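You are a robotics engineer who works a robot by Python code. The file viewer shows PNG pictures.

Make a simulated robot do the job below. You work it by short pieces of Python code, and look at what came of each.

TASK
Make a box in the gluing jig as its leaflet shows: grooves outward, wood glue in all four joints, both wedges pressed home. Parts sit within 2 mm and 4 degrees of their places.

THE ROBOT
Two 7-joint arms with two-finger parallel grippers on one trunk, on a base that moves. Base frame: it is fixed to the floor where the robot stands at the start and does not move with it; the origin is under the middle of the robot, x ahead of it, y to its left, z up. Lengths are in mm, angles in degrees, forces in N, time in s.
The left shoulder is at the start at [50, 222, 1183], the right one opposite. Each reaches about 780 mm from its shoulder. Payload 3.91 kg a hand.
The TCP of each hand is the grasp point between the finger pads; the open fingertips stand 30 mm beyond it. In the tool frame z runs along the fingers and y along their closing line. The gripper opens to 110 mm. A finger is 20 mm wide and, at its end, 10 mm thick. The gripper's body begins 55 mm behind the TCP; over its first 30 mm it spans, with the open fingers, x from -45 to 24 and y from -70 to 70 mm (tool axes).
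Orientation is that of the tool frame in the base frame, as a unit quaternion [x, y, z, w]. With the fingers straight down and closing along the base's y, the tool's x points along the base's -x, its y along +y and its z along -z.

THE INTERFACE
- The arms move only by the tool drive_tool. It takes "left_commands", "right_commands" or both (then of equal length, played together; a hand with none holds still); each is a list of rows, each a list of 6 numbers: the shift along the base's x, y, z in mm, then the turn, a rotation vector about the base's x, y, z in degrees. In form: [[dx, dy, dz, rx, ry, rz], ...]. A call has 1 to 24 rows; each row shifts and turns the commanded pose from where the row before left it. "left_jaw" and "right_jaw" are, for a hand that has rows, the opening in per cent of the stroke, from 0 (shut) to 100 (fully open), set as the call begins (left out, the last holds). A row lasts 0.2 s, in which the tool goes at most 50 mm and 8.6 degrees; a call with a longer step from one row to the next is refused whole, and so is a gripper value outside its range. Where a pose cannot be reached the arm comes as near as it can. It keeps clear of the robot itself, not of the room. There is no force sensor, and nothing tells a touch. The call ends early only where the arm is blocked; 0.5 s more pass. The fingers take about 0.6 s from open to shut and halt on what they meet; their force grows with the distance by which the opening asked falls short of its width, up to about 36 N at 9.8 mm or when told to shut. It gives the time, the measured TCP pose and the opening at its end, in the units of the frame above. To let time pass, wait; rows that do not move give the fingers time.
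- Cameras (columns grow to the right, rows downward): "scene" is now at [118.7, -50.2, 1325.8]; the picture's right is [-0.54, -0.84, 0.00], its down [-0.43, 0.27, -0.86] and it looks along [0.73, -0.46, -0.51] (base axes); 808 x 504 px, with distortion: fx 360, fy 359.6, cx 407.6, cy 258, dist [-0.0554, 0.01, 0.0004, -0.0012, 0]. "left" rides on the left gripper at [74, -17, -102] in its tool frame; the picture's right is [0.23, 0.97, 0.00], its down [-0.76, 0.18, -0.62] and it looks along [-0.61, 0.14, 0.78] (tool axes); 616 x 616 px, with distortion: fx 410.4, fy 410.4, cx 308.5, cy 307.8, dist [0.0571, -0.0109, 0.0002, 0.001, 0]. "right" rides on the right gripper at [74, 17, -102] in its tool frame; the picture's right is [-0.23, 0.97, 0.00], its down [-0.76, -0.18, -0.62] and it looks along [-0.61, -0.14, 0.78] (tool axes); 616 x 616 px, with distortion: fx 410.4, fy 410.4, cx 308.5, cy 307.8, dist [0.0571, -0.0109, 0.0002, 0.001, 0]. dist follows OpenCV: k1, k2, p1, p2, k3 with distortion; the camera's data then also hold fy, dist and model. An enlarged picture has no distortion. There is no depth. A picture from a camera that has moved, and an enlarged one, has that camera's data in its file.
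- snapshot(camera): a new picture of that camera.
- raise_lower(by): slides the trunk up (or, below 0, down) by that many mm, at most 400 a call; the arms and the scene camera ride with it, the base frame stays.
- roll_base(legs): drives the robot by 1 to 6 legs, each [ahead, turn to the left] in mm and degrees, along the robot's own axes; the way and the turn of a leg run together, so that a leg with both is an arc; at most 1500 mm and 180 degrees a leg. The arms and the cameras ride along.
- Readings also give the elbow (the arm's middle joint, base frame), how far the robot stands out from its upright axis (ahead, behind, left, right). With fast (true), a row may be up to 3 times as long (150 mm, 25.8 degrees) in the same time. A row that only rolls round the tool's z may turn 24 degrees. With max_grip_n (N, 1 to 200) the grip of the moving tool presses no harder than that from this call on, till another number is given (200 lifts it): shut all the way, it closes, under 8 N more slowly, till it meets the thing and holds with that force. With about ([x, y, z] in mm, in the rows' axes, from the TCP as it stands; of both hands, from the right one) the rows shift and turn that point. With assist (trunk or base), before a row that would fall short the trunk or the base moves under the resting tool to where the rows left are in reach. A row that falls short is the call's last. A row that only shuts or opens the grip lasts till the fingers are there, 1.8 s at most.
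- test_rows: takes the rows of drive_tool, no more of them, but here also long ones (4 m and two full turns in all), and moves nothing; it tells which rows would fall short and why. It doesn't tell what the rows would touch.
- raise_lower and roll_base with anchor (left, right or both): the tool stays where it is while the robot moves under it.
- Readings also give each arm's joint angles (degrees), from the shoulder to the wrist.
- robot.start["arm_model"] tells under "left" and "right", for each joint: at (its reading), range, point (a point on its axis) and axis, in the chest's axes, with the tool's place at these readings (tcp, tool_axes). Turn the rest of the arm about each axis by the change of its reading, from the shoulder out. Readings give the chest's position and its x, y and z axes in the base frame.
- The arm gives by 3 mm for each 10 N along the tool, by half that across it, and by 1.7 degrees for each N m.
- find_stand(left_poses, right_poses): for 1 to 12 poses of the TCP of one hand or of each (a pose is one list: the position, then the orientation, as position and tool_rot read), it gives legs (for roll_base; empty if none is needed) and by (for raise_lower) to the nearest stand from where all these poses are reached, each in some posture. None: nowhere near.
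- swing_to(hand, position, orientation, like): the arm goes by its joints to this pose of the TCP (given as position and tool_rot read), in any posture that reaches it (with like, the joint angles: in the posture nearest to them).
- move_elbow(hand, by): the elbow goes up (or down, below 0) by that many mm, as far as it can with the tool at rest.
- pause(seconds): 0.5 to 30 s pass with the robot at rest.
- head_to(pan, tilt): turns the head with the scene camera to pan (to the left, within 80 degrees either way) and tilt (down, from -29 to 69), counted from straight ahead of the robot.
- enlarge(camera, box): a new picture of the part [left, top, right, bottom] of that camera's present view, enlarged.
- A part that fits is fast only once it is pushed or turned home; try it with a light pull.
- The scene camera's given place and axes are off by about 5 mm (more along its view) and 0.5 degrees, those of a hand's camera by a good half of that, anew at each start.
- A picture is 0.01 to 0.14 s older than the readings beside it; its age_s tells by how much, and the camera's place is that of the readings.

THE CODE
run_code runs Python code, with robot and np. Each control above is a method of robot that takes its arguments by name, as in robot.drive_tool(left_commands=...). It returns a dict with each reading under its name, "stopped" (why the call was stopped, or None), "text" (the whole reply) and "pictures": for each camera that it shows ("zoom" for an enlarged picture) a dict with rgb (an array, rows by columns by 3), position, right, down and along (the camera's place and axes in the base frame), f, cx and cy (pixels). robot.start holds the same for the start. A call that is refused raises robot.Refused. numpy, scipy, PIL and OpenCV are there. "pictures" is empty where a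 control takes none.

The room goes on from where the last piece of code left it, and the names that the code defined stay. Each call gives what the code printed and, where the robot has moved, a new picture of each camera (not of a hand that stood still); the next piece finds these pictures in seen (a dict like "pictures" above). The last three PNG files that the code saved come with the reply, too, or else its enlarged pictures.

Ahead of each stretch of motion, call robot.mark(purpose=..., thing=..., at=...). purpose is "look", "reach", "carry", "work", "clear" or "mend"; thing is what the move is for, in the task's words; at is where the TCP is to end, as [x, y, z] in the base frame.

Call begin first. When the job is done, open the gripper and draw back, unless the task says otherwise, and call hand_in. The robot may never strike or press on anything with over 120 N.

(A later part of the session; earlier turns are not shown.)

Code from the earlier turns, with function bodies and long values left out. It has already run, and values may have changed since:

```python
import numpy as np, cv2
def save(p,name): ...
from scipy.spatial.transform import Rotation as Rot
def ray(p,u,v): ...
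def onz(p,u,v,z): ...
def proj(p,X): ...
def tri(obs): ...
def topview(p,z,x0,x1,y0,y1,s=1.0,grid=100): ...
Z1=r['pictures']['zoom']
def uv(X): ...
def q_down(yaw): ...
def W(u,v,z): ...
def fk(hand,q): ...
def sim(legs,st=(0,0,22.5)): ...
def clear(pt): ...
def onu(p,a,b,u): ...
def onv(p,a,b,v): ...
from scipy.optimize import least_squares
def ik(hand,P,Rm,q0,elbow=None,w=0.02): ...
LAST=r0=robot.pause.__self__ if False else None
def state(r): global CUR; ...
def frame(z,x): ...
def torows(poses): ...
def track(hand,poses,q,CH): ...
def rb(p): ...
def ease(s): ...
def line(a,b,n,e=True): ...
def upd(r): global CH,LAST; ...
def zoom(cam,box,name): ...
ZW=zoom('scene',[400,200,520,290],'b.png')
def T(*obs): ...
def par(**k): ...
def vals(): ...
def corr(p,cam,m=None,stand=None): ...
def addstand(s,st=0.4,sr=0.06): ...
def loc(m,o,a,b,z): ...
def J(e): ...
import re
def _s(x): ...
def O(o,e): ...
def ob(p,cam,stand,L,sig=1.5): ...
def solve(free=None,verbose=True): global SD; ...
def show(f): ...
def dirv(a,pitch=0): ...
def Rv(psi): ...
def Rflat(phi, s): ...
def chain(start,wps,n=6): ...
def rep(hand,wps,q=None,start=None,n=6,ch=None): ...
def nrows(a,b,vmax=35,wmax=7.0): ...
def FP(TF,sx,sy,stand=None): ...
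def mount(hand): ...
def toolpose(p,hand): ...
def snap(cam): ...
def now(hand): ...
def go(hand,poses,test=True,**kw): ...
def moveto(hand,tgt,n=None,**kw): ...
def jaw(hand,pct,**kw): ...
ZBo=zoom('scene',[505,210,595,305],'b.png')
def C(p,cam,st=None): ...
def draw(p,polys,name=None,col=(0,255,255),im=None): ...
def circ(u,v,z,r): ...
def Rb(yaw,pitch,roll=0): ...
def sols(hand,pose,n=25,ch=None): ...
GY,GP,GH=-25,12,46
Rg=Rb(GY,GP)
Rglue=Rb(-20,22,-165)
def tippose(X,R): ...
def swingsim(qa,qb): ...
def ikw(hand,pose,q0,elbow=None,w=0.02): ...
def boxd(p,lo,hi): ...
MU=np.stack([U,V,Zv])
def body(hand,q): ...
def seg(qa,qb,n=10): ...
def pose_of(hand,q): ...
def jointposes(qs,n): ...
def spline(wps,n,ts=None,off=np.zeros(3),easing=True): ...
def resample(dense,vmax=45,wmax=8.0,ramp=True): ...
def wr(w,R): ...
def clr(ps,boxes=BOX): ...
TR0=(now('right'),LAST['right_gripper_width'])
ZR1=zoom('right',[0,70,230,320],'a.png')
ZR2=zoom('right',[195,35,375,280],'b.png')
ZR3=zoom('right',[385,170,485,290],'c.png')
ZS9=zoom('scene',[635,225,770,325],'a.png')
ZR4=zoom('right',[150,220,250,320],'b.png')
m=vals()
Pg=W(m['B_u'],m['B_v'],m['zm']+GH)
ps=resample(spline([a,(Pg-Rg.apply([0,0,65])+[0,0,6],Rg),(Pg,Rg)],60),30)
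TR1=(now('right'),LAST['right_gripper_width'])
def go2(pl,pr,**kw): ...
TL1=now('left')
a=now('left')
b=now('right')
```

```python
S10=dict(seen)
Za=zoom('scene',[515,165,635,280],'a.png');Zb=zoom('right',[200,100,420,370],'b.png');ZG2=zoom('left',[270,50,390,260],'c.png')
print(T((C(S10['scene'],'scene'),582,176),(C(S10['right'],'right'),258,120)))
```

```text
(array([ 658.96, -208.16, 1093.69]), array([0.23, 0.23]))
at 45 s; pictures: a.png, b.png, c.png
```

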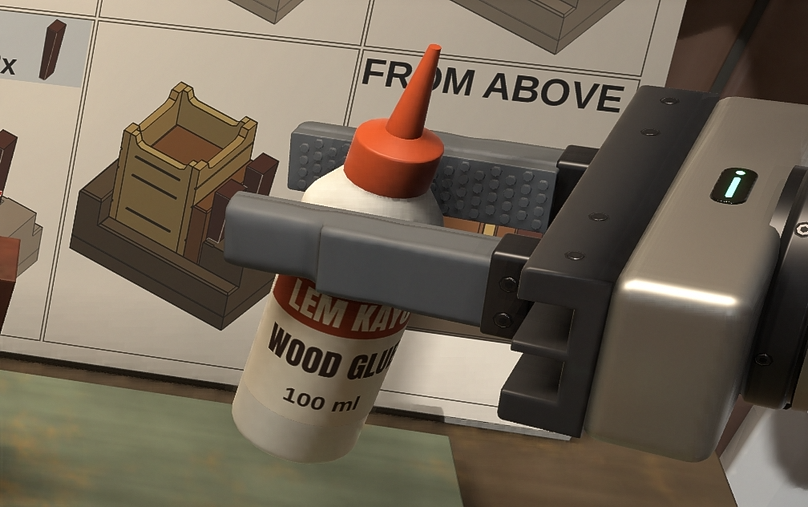

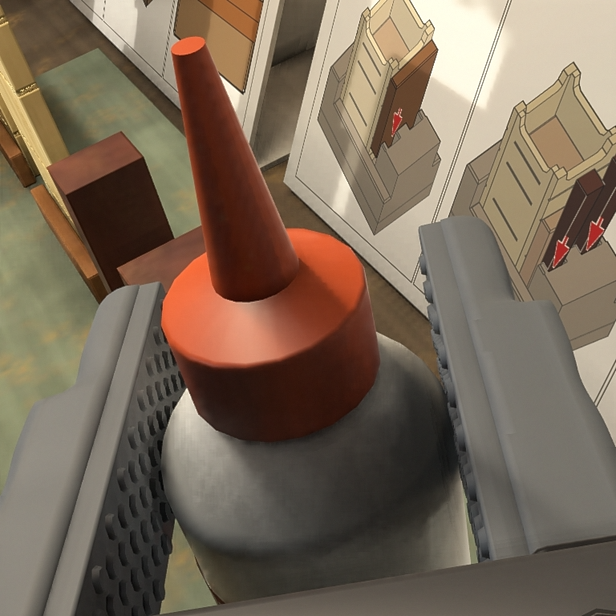

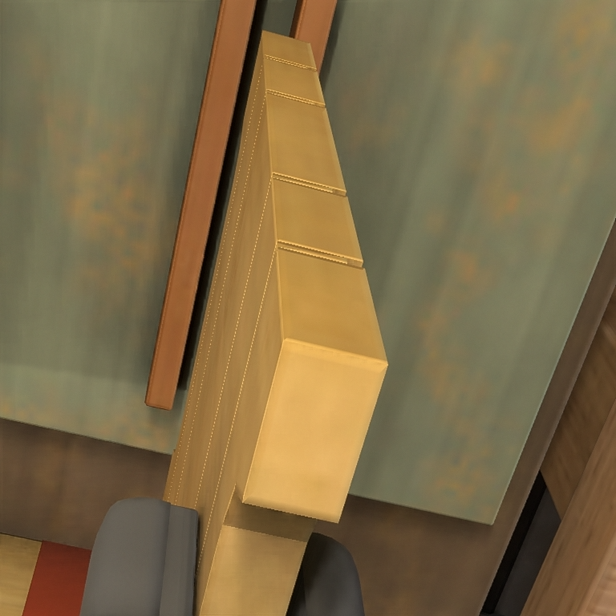

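```python
b=now('right')
robot.mark(purpose='mend',thing='wood glue',at=list(Pg.round()))
go('right',line(b,(b[0]+[0,0,-62.5],b[1]),5))
b=now('right')
ps=[b,b]+line(b,(Pg+[0,0,-1],b[1]),3)[1:]
go('right',ps,right_jaw=40)
for i in range(3):
    w0=LAST['right_gripper_width'];jaw('right',0,max_grip_n=6)
    if abs(LAST['right_gripper_width']-w0)<0.05 or LAST['right_gripper_width']<38.75: break
TR1=(now('right'),LAST['right_gripper_width']);print(uv(TR1[0][0]))
```

```text
right at [ 660.68 -207.67  978.27] err [-0.08 -0.02 -0.39] roterr [ 0.09 -0.03 -0.08] w 38.7 q [ 25.  20. -15.  90.  88. -58. 122.] t 46.2
right at [ 660.43 -206.91  939.35] err [-0.21  0.24  0.03] roterr [-0.11 -0.24  0.09] w 44.0 q [ 23.  18. -14.  85.  90. -58. 114.] t 47.6
right width 39.1 None t 48.4
right width 39.1 None t 48.7
[ 660.7  -206.9   939.22]
at 49 s; pictures: scene, right
```

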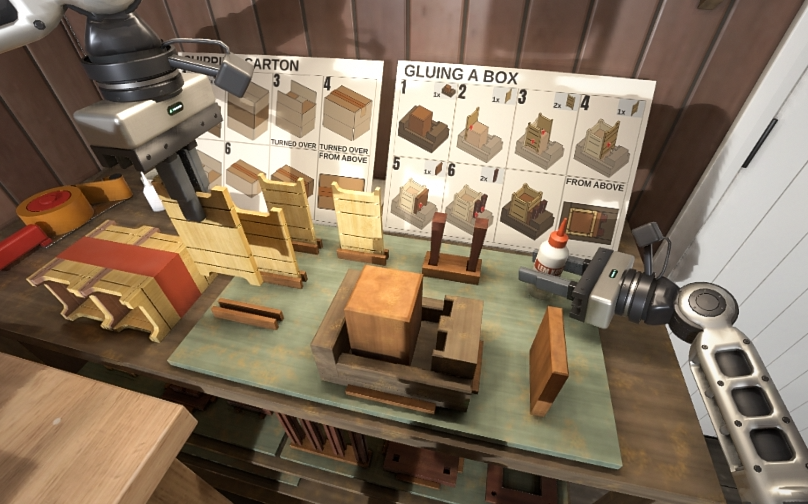

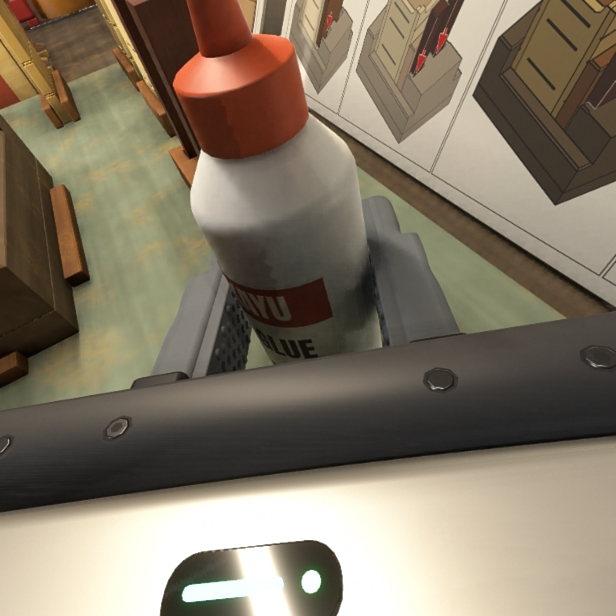

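```python
Rref=snap('right')
def capshift(p,ref=None):
    ref=ref or Rref
    t=cv2.cvtColor(ref['rgb'][60:165,175:305],cv2.COLOR_RGB2GRAY)
    def mask(x):
        x=x.astype(float);return ((x[...,0]>1.9*x[...,1])&(x[...,0]>45)).astype(np.float32)
    res=cv2.matchTemplate(mask(p['rgb'])[0:330,120:400],mask(ref['rgb'])[60:165,185:305],cv2.TM_CCOEFF_NORMED)
    _,mx,_,l=cv2.minMaxLoc(res);return l[0]+120-185,l[1]-60,round(mx,2)
b=now('right')
robot.mark(purpose='carry',thing='wood glue',at=list((b[0]+[0,0,20]).round()))
go('right',line(b,(b[0]+[0,0,20],b[1]),3))
print(capshift(snap('right')))
```

```text
right at [ 661.25 -207.54  958.75] err [ 0.54 -0.64 -0.47] roterr [0.1  0.02 0.03] w 39.1 q [ 24.  19. -15.  88.  88. -58. 118.] t 49.7
(0, 0, 0.98)
at 50 s; pictures: scene, right
```

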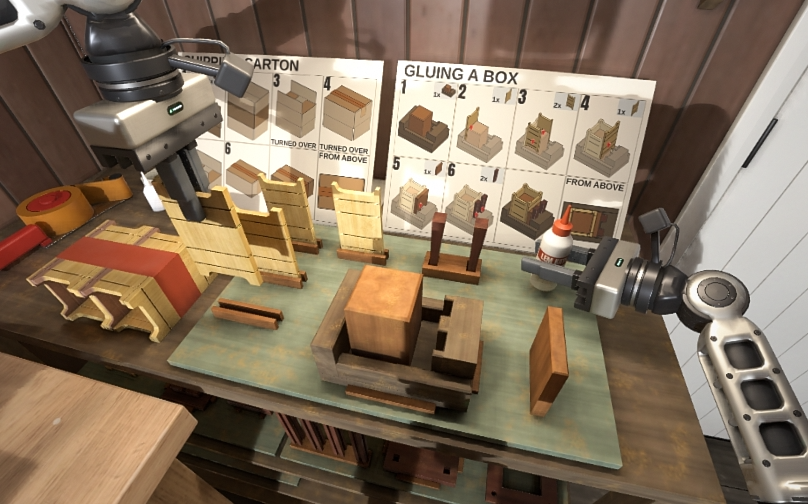

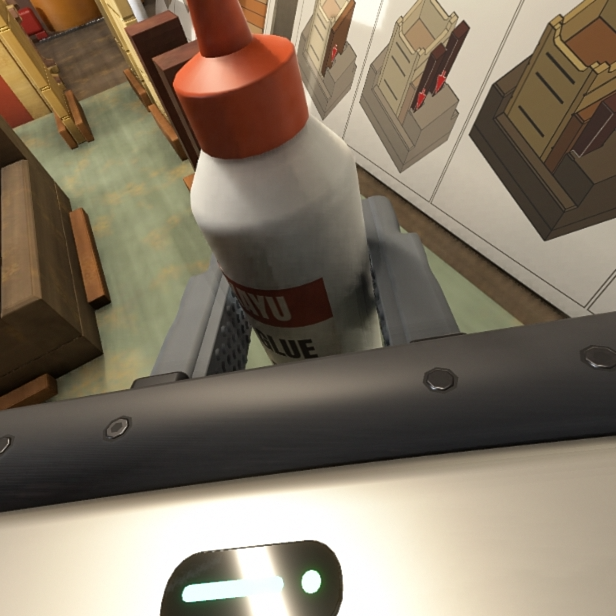

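```python
def fitheld(views,prior,sig=(3,0.3,3,0.6,2,0.6)):
    # views: (corrected pic, toolpose, [(local xyz,u,v)], px sigma); pose of the part in the tool frame
    def res(x):
        R=Rot.from_rotvec(np.radians(x[3:]));o=[]
        for p,(P,Rt),L,s in views:
            X=P+Rt.apply(x[:3]+R.apply([l[0] for l in L]));o.append((proj(p,X)-np.array([l[1:] for l in L])).ravel()/s)
        return np.concatenate(o+[(x-prior)/np.array(sig)])
    s=least_squares(res,np.array(prior,float));print('held',s.x,'sd',np.sqrt(np.diag(np.linalg.inv(s.jac.T@s.jac))),'res',s.fun[:-6].round(1));return s.x
m=vals();prior=np.array([0.9,0,TL1[0][2]-m['zt'],0,0,0])
H1=fitheld([(C(ZG2,'left'),toolpose(ZG2,'left'),[((44,-4,0),284,339),((44,4,0),388,363),((44,-4,140),261,30),((44,4,140),311,42)],1.5)],prior)
def Hpose(H): return H[:3],Rot.from_rotvec(np.radians(H[3:]))
def held(pose,H,L):
    t,R=Hpose(H);return pose[0]+pose[1].apply(t+R.apply(L))
PANEL=np.array([[x,0,z] for x in (-44,0,44) for z in (0,70,140)],float)
OBST=dict(core=([824,-86,890],[896,-14,1012]),jig=([750,-113,890],[931,13,973]),P2=([1026,-139,890],[1115,-130,1035]),P34=([914,-219,890],[1107,-210,1035]),wedges=([756,-229,890],[837,-203,999]),plate=([661,-91,890],[678,-2,990]),
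  shelf=([470,-700,1417],[1700,-104,1900]),lamp=([550,-200,1390],[1700,-135,1420]),boxes=([1150,-220,880],[1400,0,990]),bench=([1090,70,0],[1800,1600,905]))
def clear(ps,pts,ob=None):
    B=np.array([(P+R.apply(pts))@MU.T for P,R in ps]);return {k:round(boxd(B,*v).min()) for k,v in (ob or OBST).items()}
HL=np.array([[0,0,30],[24,70,-55],[24,-70,-55],[-45,70,-55],[-45,-70,-55],[24,70,-100],[24,-70,-100],[-45,70,-100],[-45,-70,-100],[105,-17,-105],[0,0,-230],[40,0,-190],[-40,0,-190],[0,45,-190],[0,-45,-190]],float)
GL=(W(889,-100,1120),Rflat(-135,-1))
a=now('left');mid=line(a,GL,2,False)[1];mid=(mid[0]+[0,0,28],mid[1])
ps=resample(spline([a,mid,GL],60),45,8.2)
print(len(ps),clear(ps,PANEL+H1[:3]),clear(ps,HL));print(robot.test_rows(left_commands=torows(ps))['text'])
```

```text
held [ 0.13 -0.01 -7.66  0.    0.24 -0.11] sd [0.45 0.25 1.41 0.09 0.13 0.36] res [-0.  -0.   0.1  0.   0.8 -0.2 -0.8  0.2]
14 {'core': 54, 'jig': 52, 'P2': 0, 'P34': 30, 'wedges': 92, 'plate': 172, 'shelf': 268, 'lamp': 249, 'boxes': 35, 'bench': 143} {'core': 41, 'jig': 77, 'P2': 76, 'P34': 118, 'wedges': 149, 'plate': 232, 'shelf': 95, 'lamp': 97, 'boxes': 117, 'bench': 186}
every row is in reach
at 50 s; pictures: scene
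```

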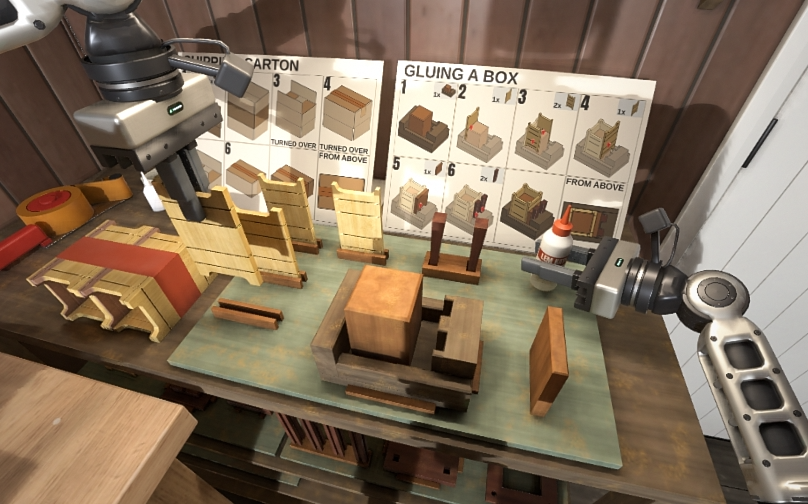

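```python
L5=line(a,GL,10,False)
ps=resample(spline([a,(W(1052,-45,1158),L5[2][1]),(W(970,-62,1160),L5[6][1]),GL],80),45,8.2)
dn=spline([a,(W(1052,-45,1158),L5[2][1]),(W(970,-62,1160),L5[6][1]),GL],80)
c1,c2=clear(dn,PANEL+H1[:3]),clear(dn,HL);print(len(ps),c1,c2)
if min(min(c1.values()),min(c2.values()))>20:
    robot.mark(purpose='carry',thing='wide panel for the back',at=list(GL[0].round()))
    go('left',ps)
    print(capshift(snap('right')))
```

```text
14 {'core': 64, 'jig': 82, 'P2': 10, 'P34': 57, 'wedges': 113, 'plate': 172, 'shelf': 255, 'lamp': 239, 'boxes': 35, 'bench': 143} {'core': 41, 'jig': 77, 'P2': 77, 'P34': 118, 'wedges': 149, 'plate': 232, 'shelf': 89, 'lamp': 89, 'boxes': 117, 'bench': 186}
at 50 s; pictures: none, as the robot has not moved
```

```python
dn=spline([a,(W(1050,-28,1165),L5[2][1]),(W(965,-50,1165),L5[6][1]),GL],80);ps=resample(dn,45,8.2)
c1,c2=clear(dn,PANEL+H1[:3]),clear(dn,HL);print(len(ps),c1,c2)
if min(min(c1.values()),min(c2.values()))>20:
    robot.mark(purpose='carry',thing='wide panel for the back',at=list(GL[0].round()))
    go('left',ps)
    print(capshift(snap('right')))
```

```text
14 {'core': 64, 'jig': 87, 'P2': 24, 'P34': 68, 'wedges': 116, 'plate': 172, 'shelf': 253, 'lamp': 237, 'boxes': 35, 'bench': 143} {'core': 41, 'jig': 77, 'P2': 77, 'P34': 118, 'wedges': 149, 'plate': 232, 'shelf': 92, 'lamp': 92, 'boxes': 117, 'bench': 186}
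left at [ 890.15 -100.69 1119.73] err [ 1.15 -0.69 -0.27] roterr [ 0.11  0.22 -0.15] w 7.2 q [ 42.  74. -54. 136.  -9. -13. 174.] t 53.1
(0, 0, 0.97)
at 53 s; pictures: scene, left
```

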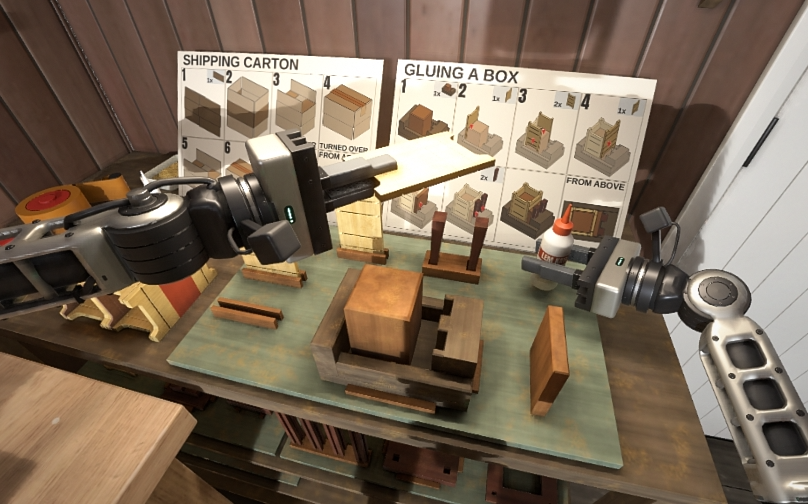

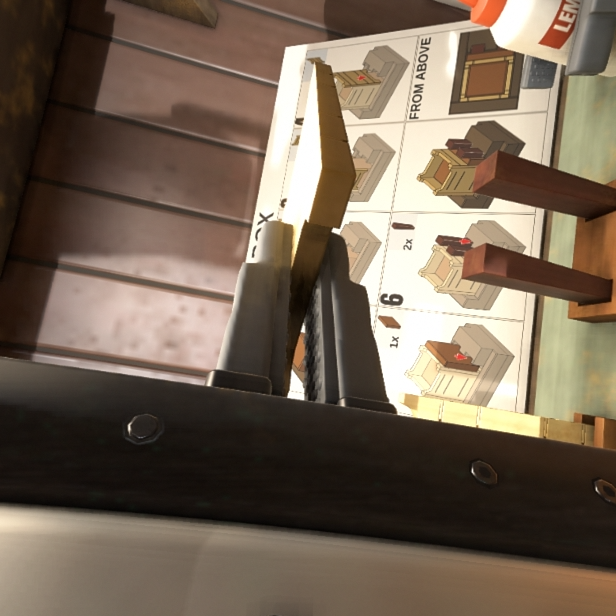

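```python
Za=zoom('scene',[350,120,510,215],'a.png');Zb=zoom('left',[270,50,390,260],'b.png');Zc=zoom('scene',[530,195,610,295],'c.png')
```

```text
at 53 s; pictures: a.png, b.png, c.png
```

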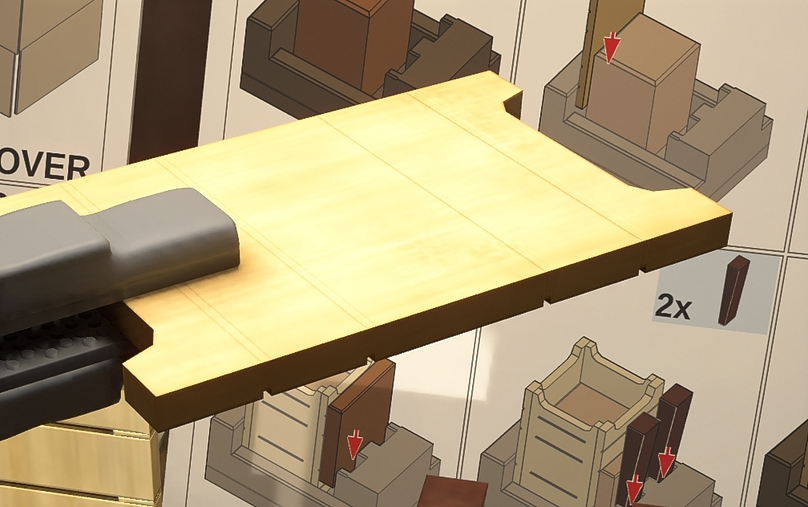

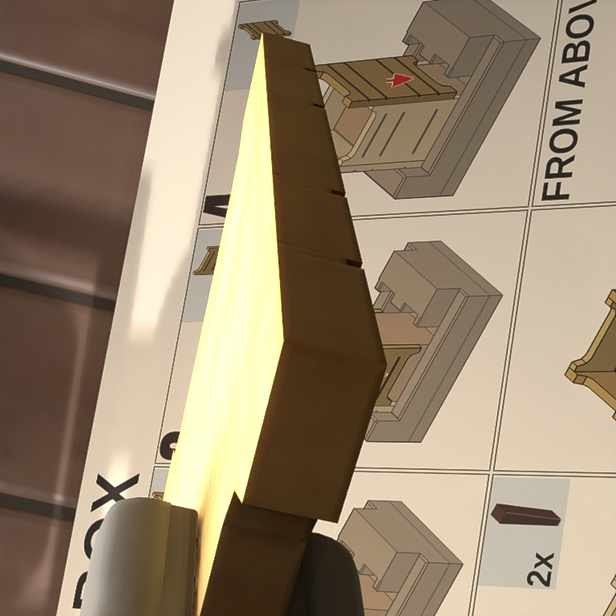

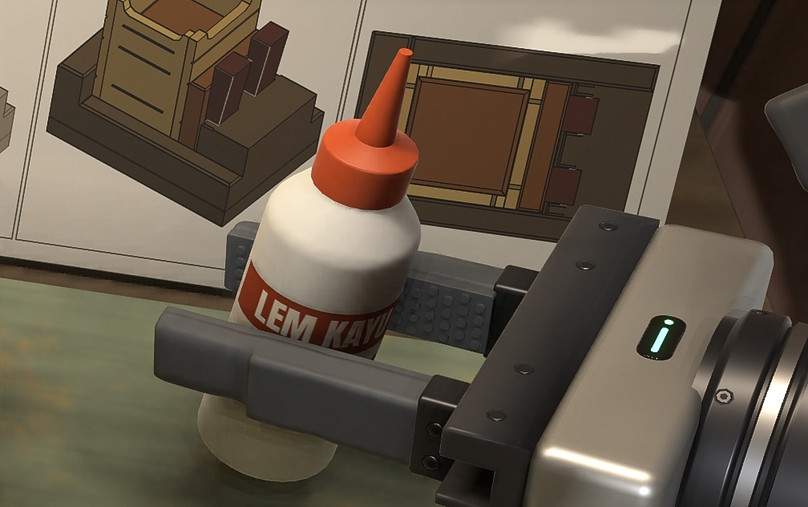

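```python
TLg=toolpose(Zb,'left')
H1=fitheld([(C(Zb,'left'),TLg,[((44,-4,0),284,339),((44,4,0),387,362),((44,-4,140),262,31),((44,4,140),311,43)],1.5),
  (C(Za,'scene'),TLg,[((44,-4,0),157,397),((44,4,0),160,433),((44,-4,140),732,213),((44,4,140),728,244),((-44,-4,140),490,70)],5)],prior)
b=now('right');o,d=ray(C(Zc,'scene'),405,51);n=b[1].apply([0,1,0]);X=o+d*((b[0]-o)@n)/(d@n);TIP=b[1].inv().apply(X-b[0]);print('tip',TIP,np.linalg.norm(TIP))
def onp(x,z,h,pose=None,H=None): return held(pose or TLg,H1 if H is None else H,[x,-4-h,z])
for x in (-40,40):
    print(x,uv(onp(x,20,3)),uv(onp(x,125,3)))
S_far=tippose(onp(-40,125,14),Rglue)
HR=np.array([[0,0,30],[24,70,-55],[24,-70,-55],[-45,70,-55],[-45,-70,-55],[95,40,-88],[95,-8,-88],[110,40,-107],[110,-8,-107],[0,0,-230],[-45,0,-190],[45,0,-190],list(TIP),list(-TIP*0.5)],float)
def panelclear(ps,pts,pose,H):
    t,R=Hpose(H);B=np.array([R.inv().apply(pose[1].inv().apply(P+Rr.apply(pts)-pose[0])-t) for P,Rr in ps])
    return boxd(B,[-44,-4,0],[44,4,140]).min(0).round(), round(boxd(B+t,[-45,-70,-120],[24,70,-55]).min())
for x in (-40,40):
    print(panelclear([tippose(onp(x,z,3),Rglue) for z in (20,70,125)],HR,TLg,H1))
dn=spline([b,(W(665,-205,1080),Rg),(W(735,-215,1190),Rb(-22,16,-45)),tippose(onp(-40,135,75),Rb(-20,21,-115)),S_far],120)
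ps=resample(dn,45,8.2);print(len(ps),panelclear(dn,HR,TLg,H1),clear(dn,HR))
print([uv(P+R.apply(TIP)).round().tolist() for P,R in dn[::12]])
print(robot.test_rows(right_commands=torows(dn[::6]+[tippose(onp(-40,20,3),Rglue),tippose(onp(40,20,3),Rglue),tippose(onp(40,125,3),Rglue)]))['text'])
```

```text
held [-0.17  0.17 -6.62 -0.06  0.27 -0.18] sd [0.2  0.23 0.58 0.08 0.08 0.3 ] res [ 0.1 -0.4  0.2  0.1  0.9 -0.3 -0.1  0.1 -1.  -1.8 -1.1 -1.6 -0.3 -1.7 -0.7 -1.  -0.2 -1.2]
tip [ 90.39   0.   -19.22] 92.41218859453258
-40 [ 908.83 -138.7  1126.27] [ 834.05 -212.4  1126.31]
40 [ 852.68  -81.72 1126.86] [ 777.9  -155.42 1126.9 ]
(array([101.,  92.,  62., 155., 130.,  34.,  22.,  29.,  16., 171., 188., 114.,   3., 139.]), 36)
(array([ 66.,  95.,  59., 155., 121.,  77.,  58.,  95.,  77., 210., 204., 160.,   3., 114.]), 54)
26 (array([ 70., 103.,  67., 166.,  92.,  45.,  38.,  40.,  37., 196., 209., 137.,  14.,  89.]), 134) {'core': 169, 'jig': 106, 'P2': 230, 'P34': 130, 'wedges': 68, 'plate': 35, 'shelf': 91, 'lamp': 68, 'boxes': 329, 'bench': 446}
[[661.0, -207.0, 1051.0], [664.0, -206.0, 1162.0], [690.0, -191.0, 1223.0], [736.0, -166.0, 1255.0], [770.0, -153.0, 1253.0], [794.0, -168.0, 1241.0], [814.0, -196.0, 1226.0], [826.0, -218.0, 1206.0], [829.0, -221.0, 1183.0], [832.0, -220.0, 1159.0], [834.0, -212.0, 1137.0]]
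every row is in reach
at 53 s; pictures: scene
```

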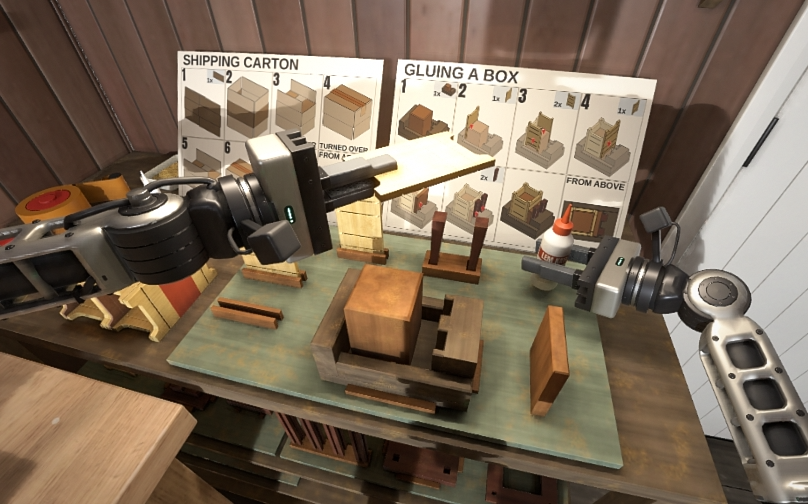

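```python
S_far=tippose(onp(-40,22,12),Rglue)
dn=spline([b,(W(665,-205,1080),Rg),(W(740,-205,1190),Rb(-22,16,-45)),tippose(onp(-32,95,80),Rb(-20,21,-115)),S_far],120)
ps=resample(dn,42,8.2);print(len(ps),panelclear(dn,HR,TLg,H1),clear(dn,HR))
robot.mark(purpose='carry',thing='wood glue',at=list(S_far[0].round()))
k=len(ps)//3
go('right',ps[:k+1]);cs=capshift(snap('right'));print(cs)
if max(abs(cs[0]),abs(cs[1]))<4:
    go('right',ps[k:]);print(capshift(snap('right')))
Za=zoom('scene',[340,90,500,200],'a.png');Zb=zoom('left',[130,90,330,290],'b.png')
```

```text
26 (array([ 65., 104.,  60., 164.,  83.,  43.,  31.,  38.,  25., 179., 197., 122.,  12.,  81.]), 44) {'core': 135, 'jig': 106, 'P2': 155, 'P34': 122, 'wedges': 68, 'plate': 35, 'shelf': 88, 'lamp': 62, 'boxes': 273, 'bench': 361}
right at [ 725.24 -202.52 1177.32] err [ 0.88  0.56 -1.05] roterr [ 0.12  0.61 -0.1 ] w 39.1 q [ 54.  20. -25.  98.  78. -67. 125.] t 55.1
(4, 2, 0.49)
at 55 s; pictures: scene, right, a.png, b.png
```

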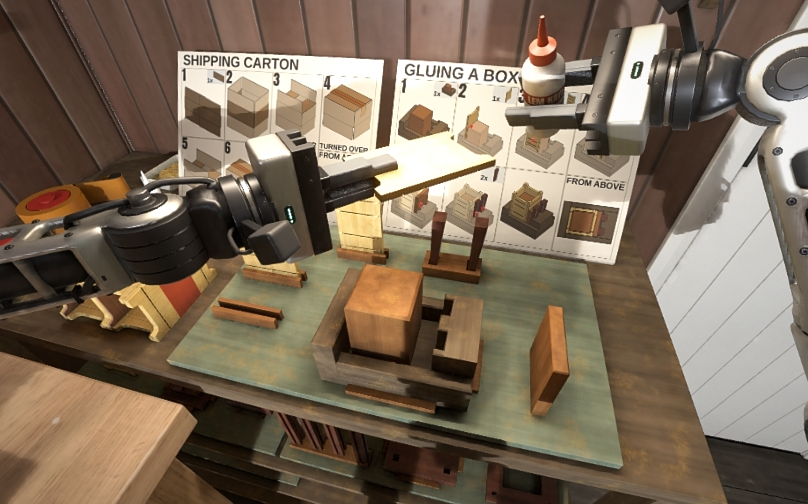

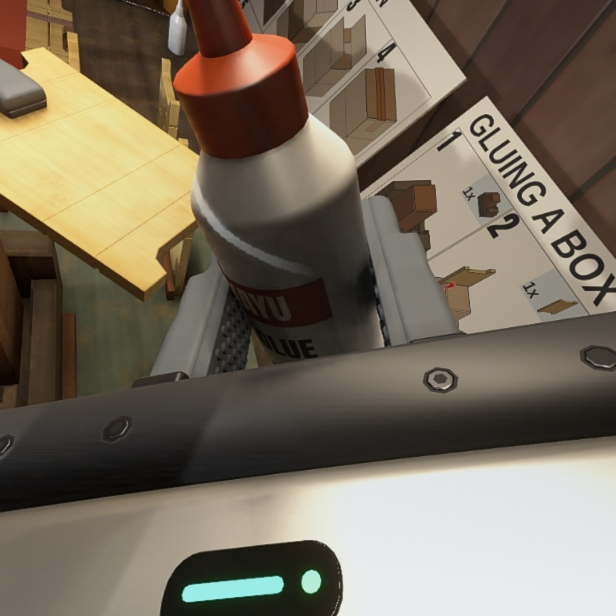

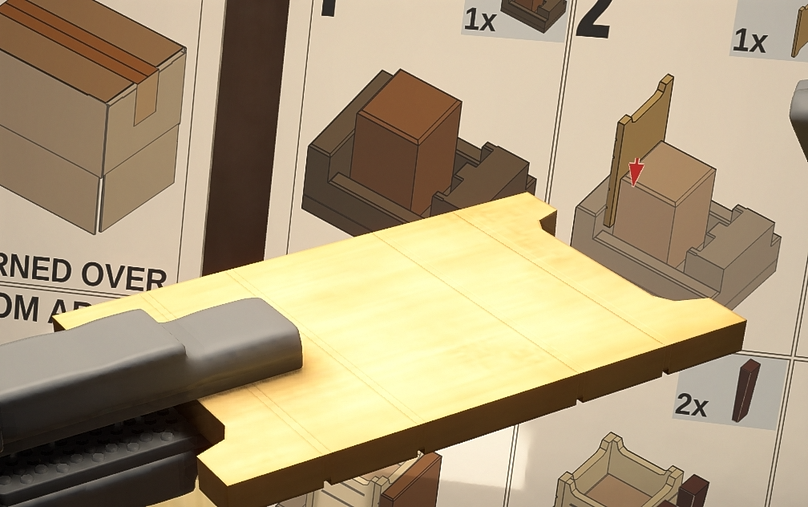

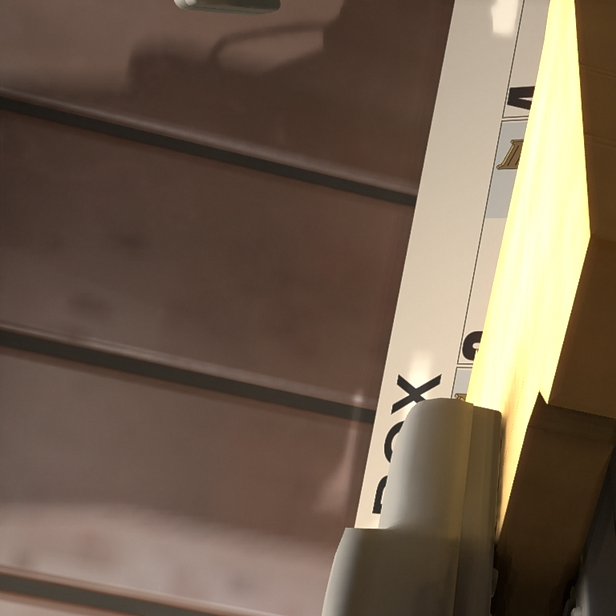

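```python
go('right',ps[k:])
Za=zoom('scene',[340,90,500,200],'a.png');Zb=zoom('left',[130,190,330,390],'b.png')
```

```text
right at [ 947.63 -178.31 1210.03] err [0.69 1.1  1.01] roterr [-0.17 -0.3  -0.09] w 39.1 q [ 77.  -3. -52.  78.  67. -55.  14.] t 59.0
at 59 s; pictures: scene, right, a.png, b.png
```

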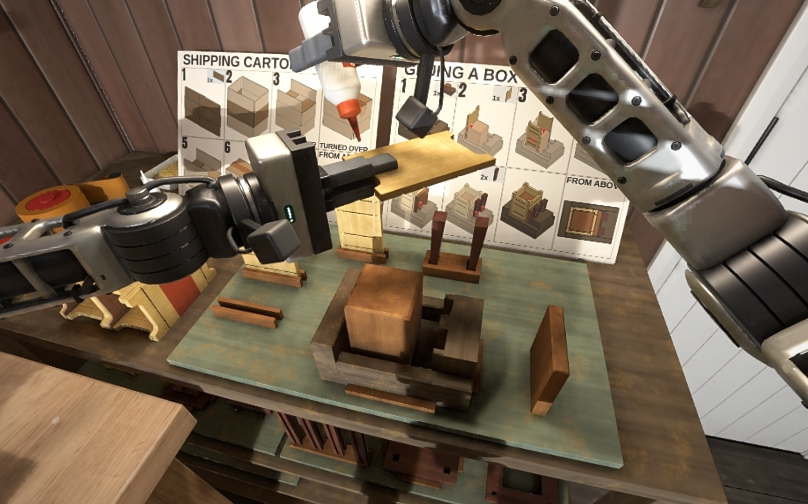

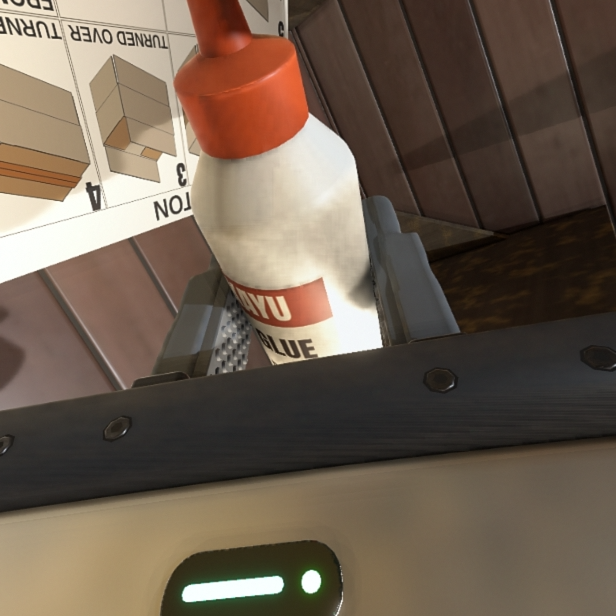

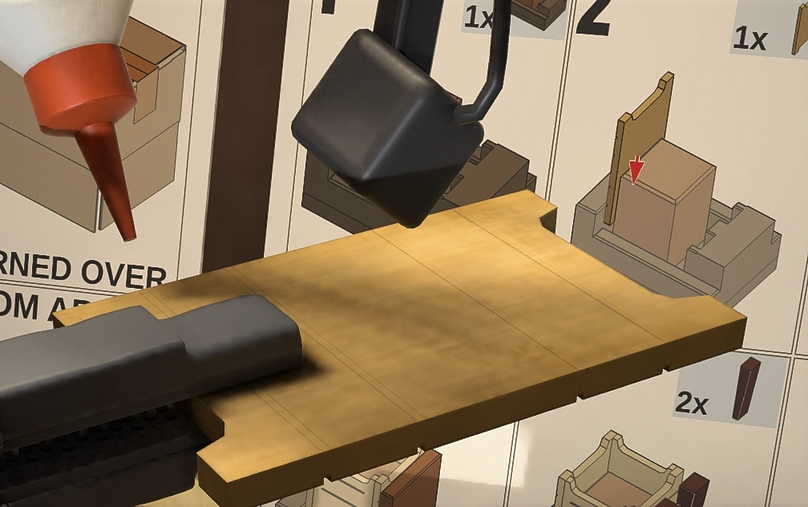

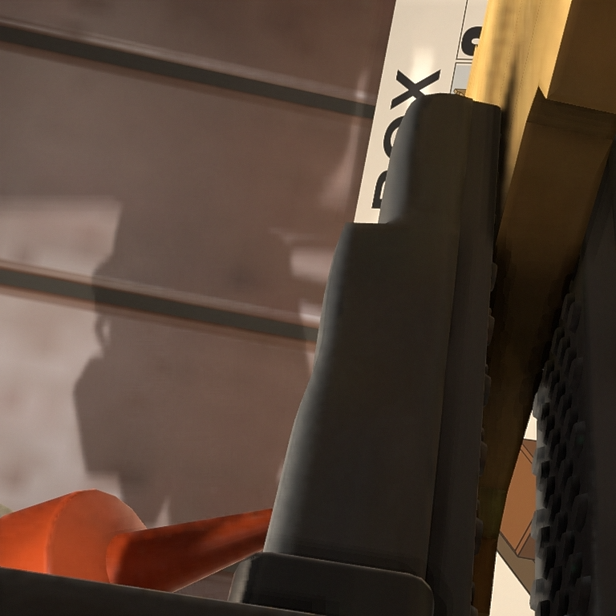

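```python
def topanel(X,pose,H):
    t,R=Hpose(H);return R.inv().apply(pose[1].inv().apply(X-pose[0])-t)
def tipfix(Zs,corners,tip,pose,H):
    p=C(Zs,'scene');e=(proj(p,held(pose,H,[c[0] for c in corners]))-np.array([c[1:] for c in corners]));print('corner res',e.round(1).tolist())
    return p,np.array(tip)+e.mean(0)
TLg=now('left');b=now('right')
print('left',uv(TLg[0]),'pred tip',topanel(b[0]+b[1].apply(TIP),TLg,H1))
p,tp=tipfix(Za,[((-44,-4,0),52,313),((44,-4,0),226,483),((44,-4,140),746,316),((-44,-4,140),532,189)],(130,240),TLg,H1)
o,d=ray(p,*tp);o1,d1=ray(C(Zb,'left'),272,523);_,d2=ray(C(Zb,'left'),115,557);n=np.cross(d1,d2)
X=o+d*((o1-o)@n)/(d@n);print('seen tip',topanel(X,TLg,H1), 'angle',np.degrees(np.arcsin(abs(d@n)/np.linalg.norm(n))))
print(proj(p,b[0]+b[1].apply(TIP)),tp,proj(C(Zb,'left'),[b[0]+b[1].apply(TIP*s) for s in (1,0.9,0.7)]))
```

```text
left [ 889.47 -100.9  1118.12] pred tip [-40.37 -18.4   19.97]
corner res [[0.9, -0.2], [0.4, -2.9], [-1.5, -0.7], [-5.5, 0.3]]
seen tip [-42.58 -18.05  20.79] angle 26.641797175195556
[[129.34 241.84]] [128.57 239.11] [[305.99 507.27]
 [241.65 528.04]
 [118.32 567.86]]
at 59 s; pictures: none, as the robot has not moved
```

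```python
def tipat(x,z,h): return tippose(onp(x,z,h),Rglue)
b=now('right')
robot.mark(purpose='work',thing='wood glue on the back panel',at=list(tipat(-39.5,122,3)[0].round()))
go('right',line(b,tipat(-39.5,17,3.5),2))
b=now('right');print(topanel(b[0]+b[1].apply(TIP),now('left'),H1))
step=onp(-39.5,22,3)-onp(-39.5,17,3)
r=upd(robot.drive_tool(right_commands=[list(step)+[0,0,0]]*3,right_jaw=0,max_grip_n=14));print(r['t'],r['right_gripper_width'])
r=upd(robot.drive_tool(right_commands=[[0]*6],right_jaw=0,max_grip_n=6));print(r['t'],r['right_gripper_width'])
Za=zoom('scene',[340,115,440,185],'a.png')
```

```text
right at [ 950.18 -174.72 1199.15] err [0.67 0.96 0.33] roterr [-0.11  0.16 -0.06] w 39.1 q [ 76.  -3. -52.  79.  66. -55.  14.] t 59.7
[-39.24  -7.98  16.04]
60.8 38.9
61.2 39.0
at 61 s; pictures: scene, right, a.png
```

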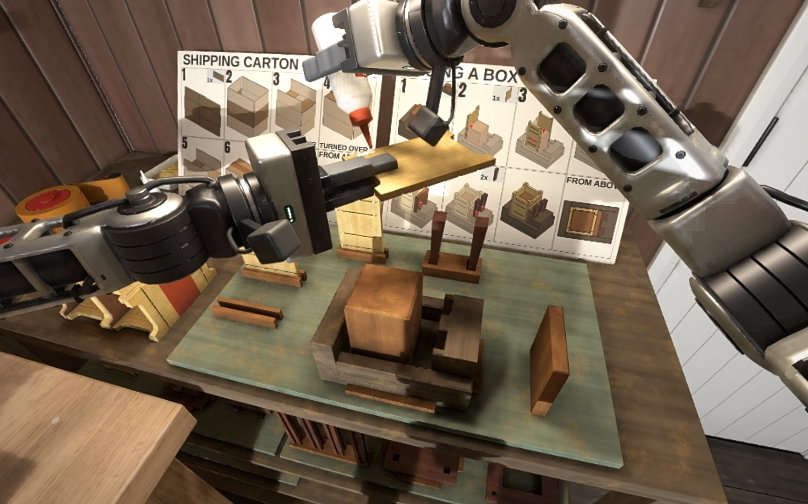

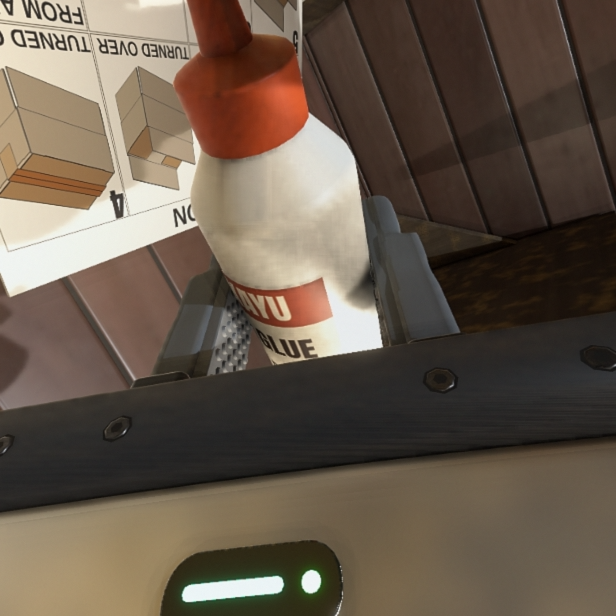

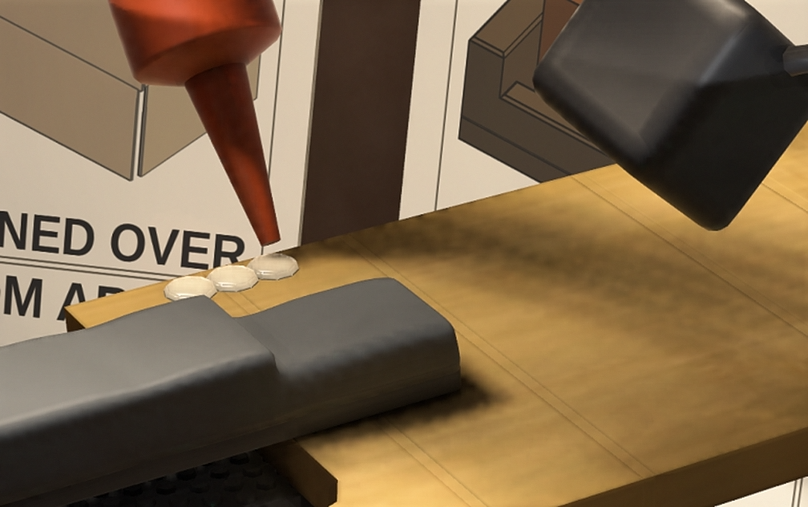

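```python
def pix2panel(p,a,b,pose,H,h=0.7):
    o,d=ray(p,a,b);o2=topanel(o,pose,H);d2=topanel(o+d,pose,H)-o2
    return o2+d2*(-4-h-o2[1])/d2[1]
TLg=now('left');p=C(Za,'scene')
for q in [(190,288),(232,277),(274,265),(165,291),(217,287),(298,263)]: print(pix2panel(p,*q,TLg,H1))
for q in [(65,308),(400,219),(600,167)]: print('edge',pix2panel(p,*q,TLg,H1,0))
```

```text
[-38.85  -4.7   18.37]
[-38.83  -4.7   25.51]
[-39.13  -4.7   32.92]
[-39.94  -4.7   14.67]
[-36.98  -4.7   22.04]
[-37.79  -4.7   36.41]
edge [-44.1   -4.    -0.14]
edge [-44.63  -4.    58.36]
edge [-44.59  -4.    96.45]
at 61 s; pictures: none, as the robot has not moved
```

```python
def bead(x,z1,h=3.5,first=0,speed=5.3):
    b=now('right');t0=b[0]+b[1].apply(TIP);c=topanel(t0,TLg,H1);s=np.sign(z1-c[2])
    z0=c[2]+s*(first+speed);n=int(round(abs(z1-z0)/speed))
    pts=[t0]+[onp(x,z,h) for z in np.linspace(z0,z1,n+1)]
    rows=[list(map(float,q-p))+[0,0,0] for p,q in zip(pts[:-1],pts[1:])]
    t=robot.test_rows(right_commands=rows)['text'];assert 'every row' in t,t
    try:
        r=upd(robot.drive_tool(right_commands=rows,right_jaw=0,max_grip_n=14));print(len(rows),r['t'],r['right_gripper_width'],r['stopped'])
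    finally:
        r=upd(robot.drive_tool(right_commands=[[0]*6],right_jaw=0,max_grip_n=6));print(r['t'],r['right_gripper_width'])
    b=now('right');print('tip',topanel(b[0]+b[1].apply(TIP),now('left'),H1))
bead(-40.5,122,first=4)
b=now('right')
robot.mark(purpose='work',thing='wood glue on the back panel',at=list(tipat(39.3,18,3.5)[0].round()))
go('right',resample(spline([b,tipat(-20,116,9),tipat(20,116,9),tipat(39.3,123,4)],40),25))
Za=zoom('scene',[345,115,505,215],'a.png');Zb=zoom('left',[250,40,350,140],'b.png')
```

```text
16 64.9 38.7 None
65.3 39.1
tip [-39.52  -6.99 121.79]
right at [ 818.12 -193.51 1199.67] err [-0.63  0.79 -0.14] roterr [-0.04  0.1  -0.15] w 39.1 q [ 70.  15. -43.  91.  77. -62.   5.] t 66.7
at 67 s; pictures: scene, right, a.png, b.png
```

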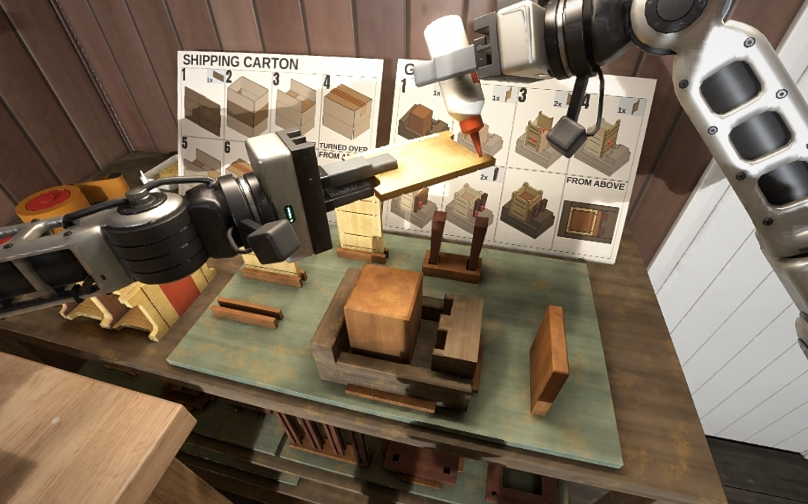

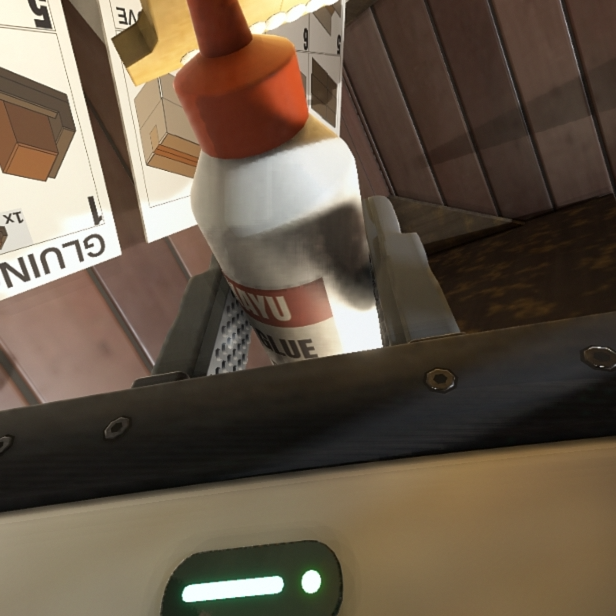

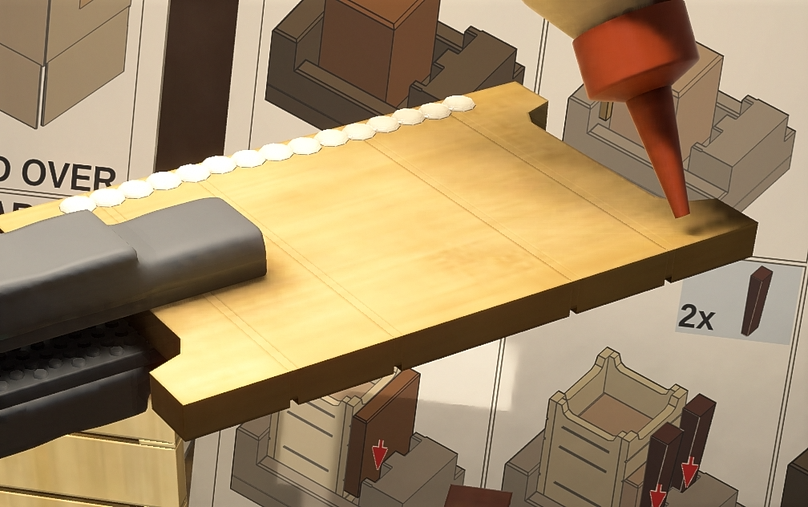

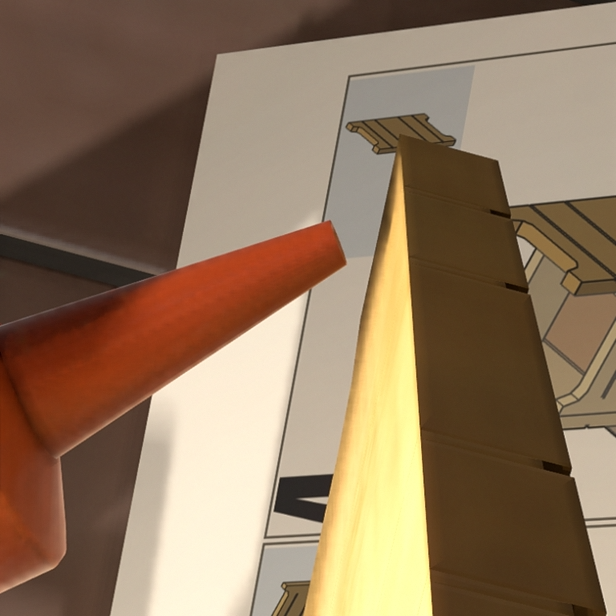

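```python
TLg=now('left');b=now('right')
p,tp=tipfix(Za,[((44,-4,0),183,405),((44,-4,140),757,224),((-44,-4,140),514,81)],(682,215),TLg,H1)
X,e=tri([(p,*tp),(C(Zb,'left'),339,242)]);print('seen',topanel(X,TLg,H1),e,'pred',topanel(b[0]+b[1].apply(TIP),TLg,H1))
print(proj(C(Zb,'left'),held(TLg,H1,[[44,-4,140],[44,4,140]])))
for q in [(163,180),(275,152),(381,124),(458,103)]: print(pix2panel(p,*q,TLg,H1))
```

```text
corner res [[-0.2, -1.9], [-1.9, -3.0], [0.2, 0.7]]
seen [ 38.23  -7.56 123.66] [0.05 0.05] pred [ 40.39  -7.94 122.89]
[[401.38 131.91]
 [499.63 157.96]]
[-39.63  -4.7   39.84]
[-38.99  -4.7   68.52]
[-39.06  -4.7   97.57]
[-39.43  -4.7  119.91]
at 67 s; pictures: none, as the robot has not moved
```

```python
bead(39.0,18)
Za=zoom('scene',[345,115,505,215],'a.png')
```

```text
20 71.0 38.8 None
71.8 39.1
tip [37.49 -7.93 17.9 ]
at 72 s; pictures: scene, right, a.png
```

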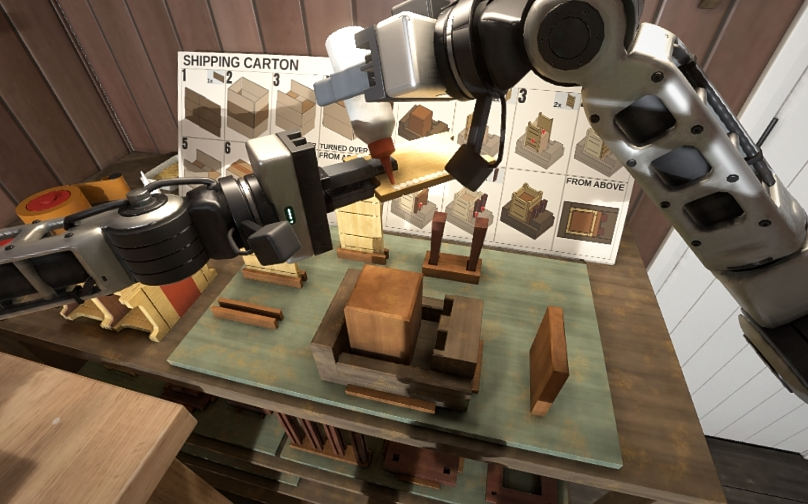

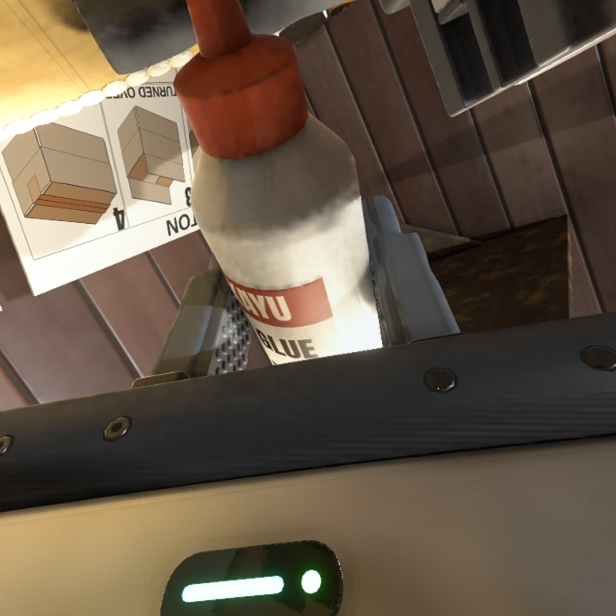

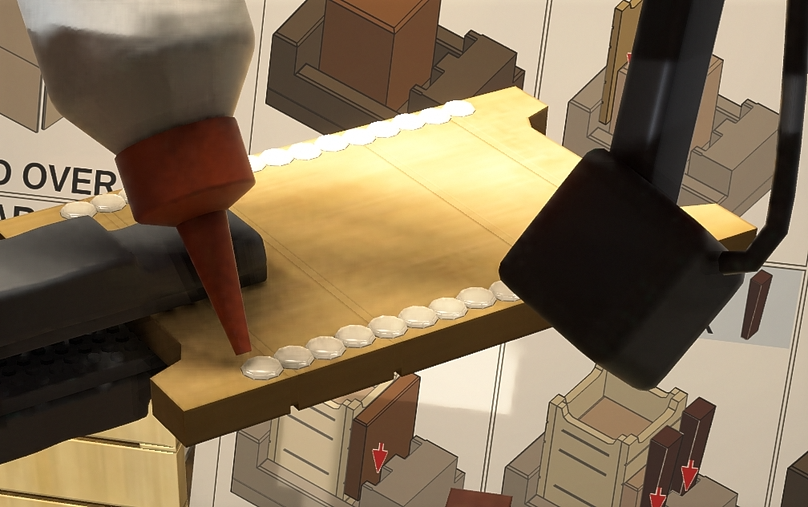

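```python
for q in [(262,367),(355,335),(447,307)]: print(pix2panel(C(Za,'scene'),*q,now('left'),H1))
WAIT=(W(680,-195,1150),Rb(-22,16,-45))
b=now('right')
dn=spline([b,tippose(onp(38,50,45),Rb(-20,21,-145)),(W(770,-170,1200),Rb(-21,18,-90)),WAIT],100);ps=resample(dn,45,8.3)
print(len(ps),panelclear(dn[3:],HR,TLg,H1),clear(dn,HR))
def partpose(Pp,Rp,H):   # tool pose that puts the held part at (Pp,Rp)
    t,R=Hpose(H);Rt=Rp*R.inv();return Pp-Rt.apply(t),Rt
m=vals();JY=m['J_yaw']
def slot(name,zbot):
    m=vals();s=(m['ca']+m['afi'])/2
    ab,psi=dict(back=((s,0),90),near=((0,s),0),far=((0,-s),180),front=((-s,0),90))[name]
    return loc(m,'J',*ab,zbot+140),Rv(psi+m['J_yaw'])
A1=partpose(*slot('back',1022),H1)
a=now('left');L5=line(a,A1,10,False)
dl=spline([a,(W(900,-75,1160),L5[5][1]),A1],80);pl=resample(dl,45,8.2)
print(len(pl),uv(A1[0]),clear(dl,PANEL+H1[:3]),clear(dl,HL))
print(robot.test_rows(left_commands=torows(pl+[partpose(*slot('back',920),H1)]))['text'])
robot.mark(purpose='clear',thing='wood glue',at=list(WAIT[0].round()))
go('right',ps)
```

```text
[39.58 -4.7  19.53]
[38.72 -4.7  41.17]
[39.04 -4.7  62.86]
17 (array([ 54., 107.,  55., 165.,  85.,  79.,  59.,  96.,  77., 213., 209., 163.,  13.,  80.]), 62) {'core': 114, 'jig': 153, 'P2': 187, 'P34': 167, 'wedges': 147, 'plate': 122, 'shelf': 85, 'lamp': 58, 'boxes': 304, 'bench': 357}
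14 [ 899.9   -49.93 1155.38] {'core': 10, 'jig': 49, 'P2': 130, 'P34': 93, 'wedges': 80, 'plate': 139, 'shelf': 245, 'lamp': 219, 'boxes': 252, 'bench': 236} {'core': 39, 'jig': 75, 'P2': 75, 'P34': 117, 'wedges': 147, 'plate': 231, 'shelf': 64, 'lamp': 64, 'boxes': 155, 'bench': 184}
left hand would fall short: row 14 (row 14: the arm would meet the other arm; short by 70.0 mm and 0.0 degrees; the last pose is in reach with the trunk moved by -100.0 mm; with assist the robot looks for a place from which the rows are in reach)
right at [ 680.27 -194.27 1148.33] err [ 0.27  0.73 -1.67] roterr [-0.19 -0.07  0.08] w 39.1 q [ 47.  24. -19. 100.  84. -69. 107.] t 75.4
at 75 s; pictures: scene, right
```

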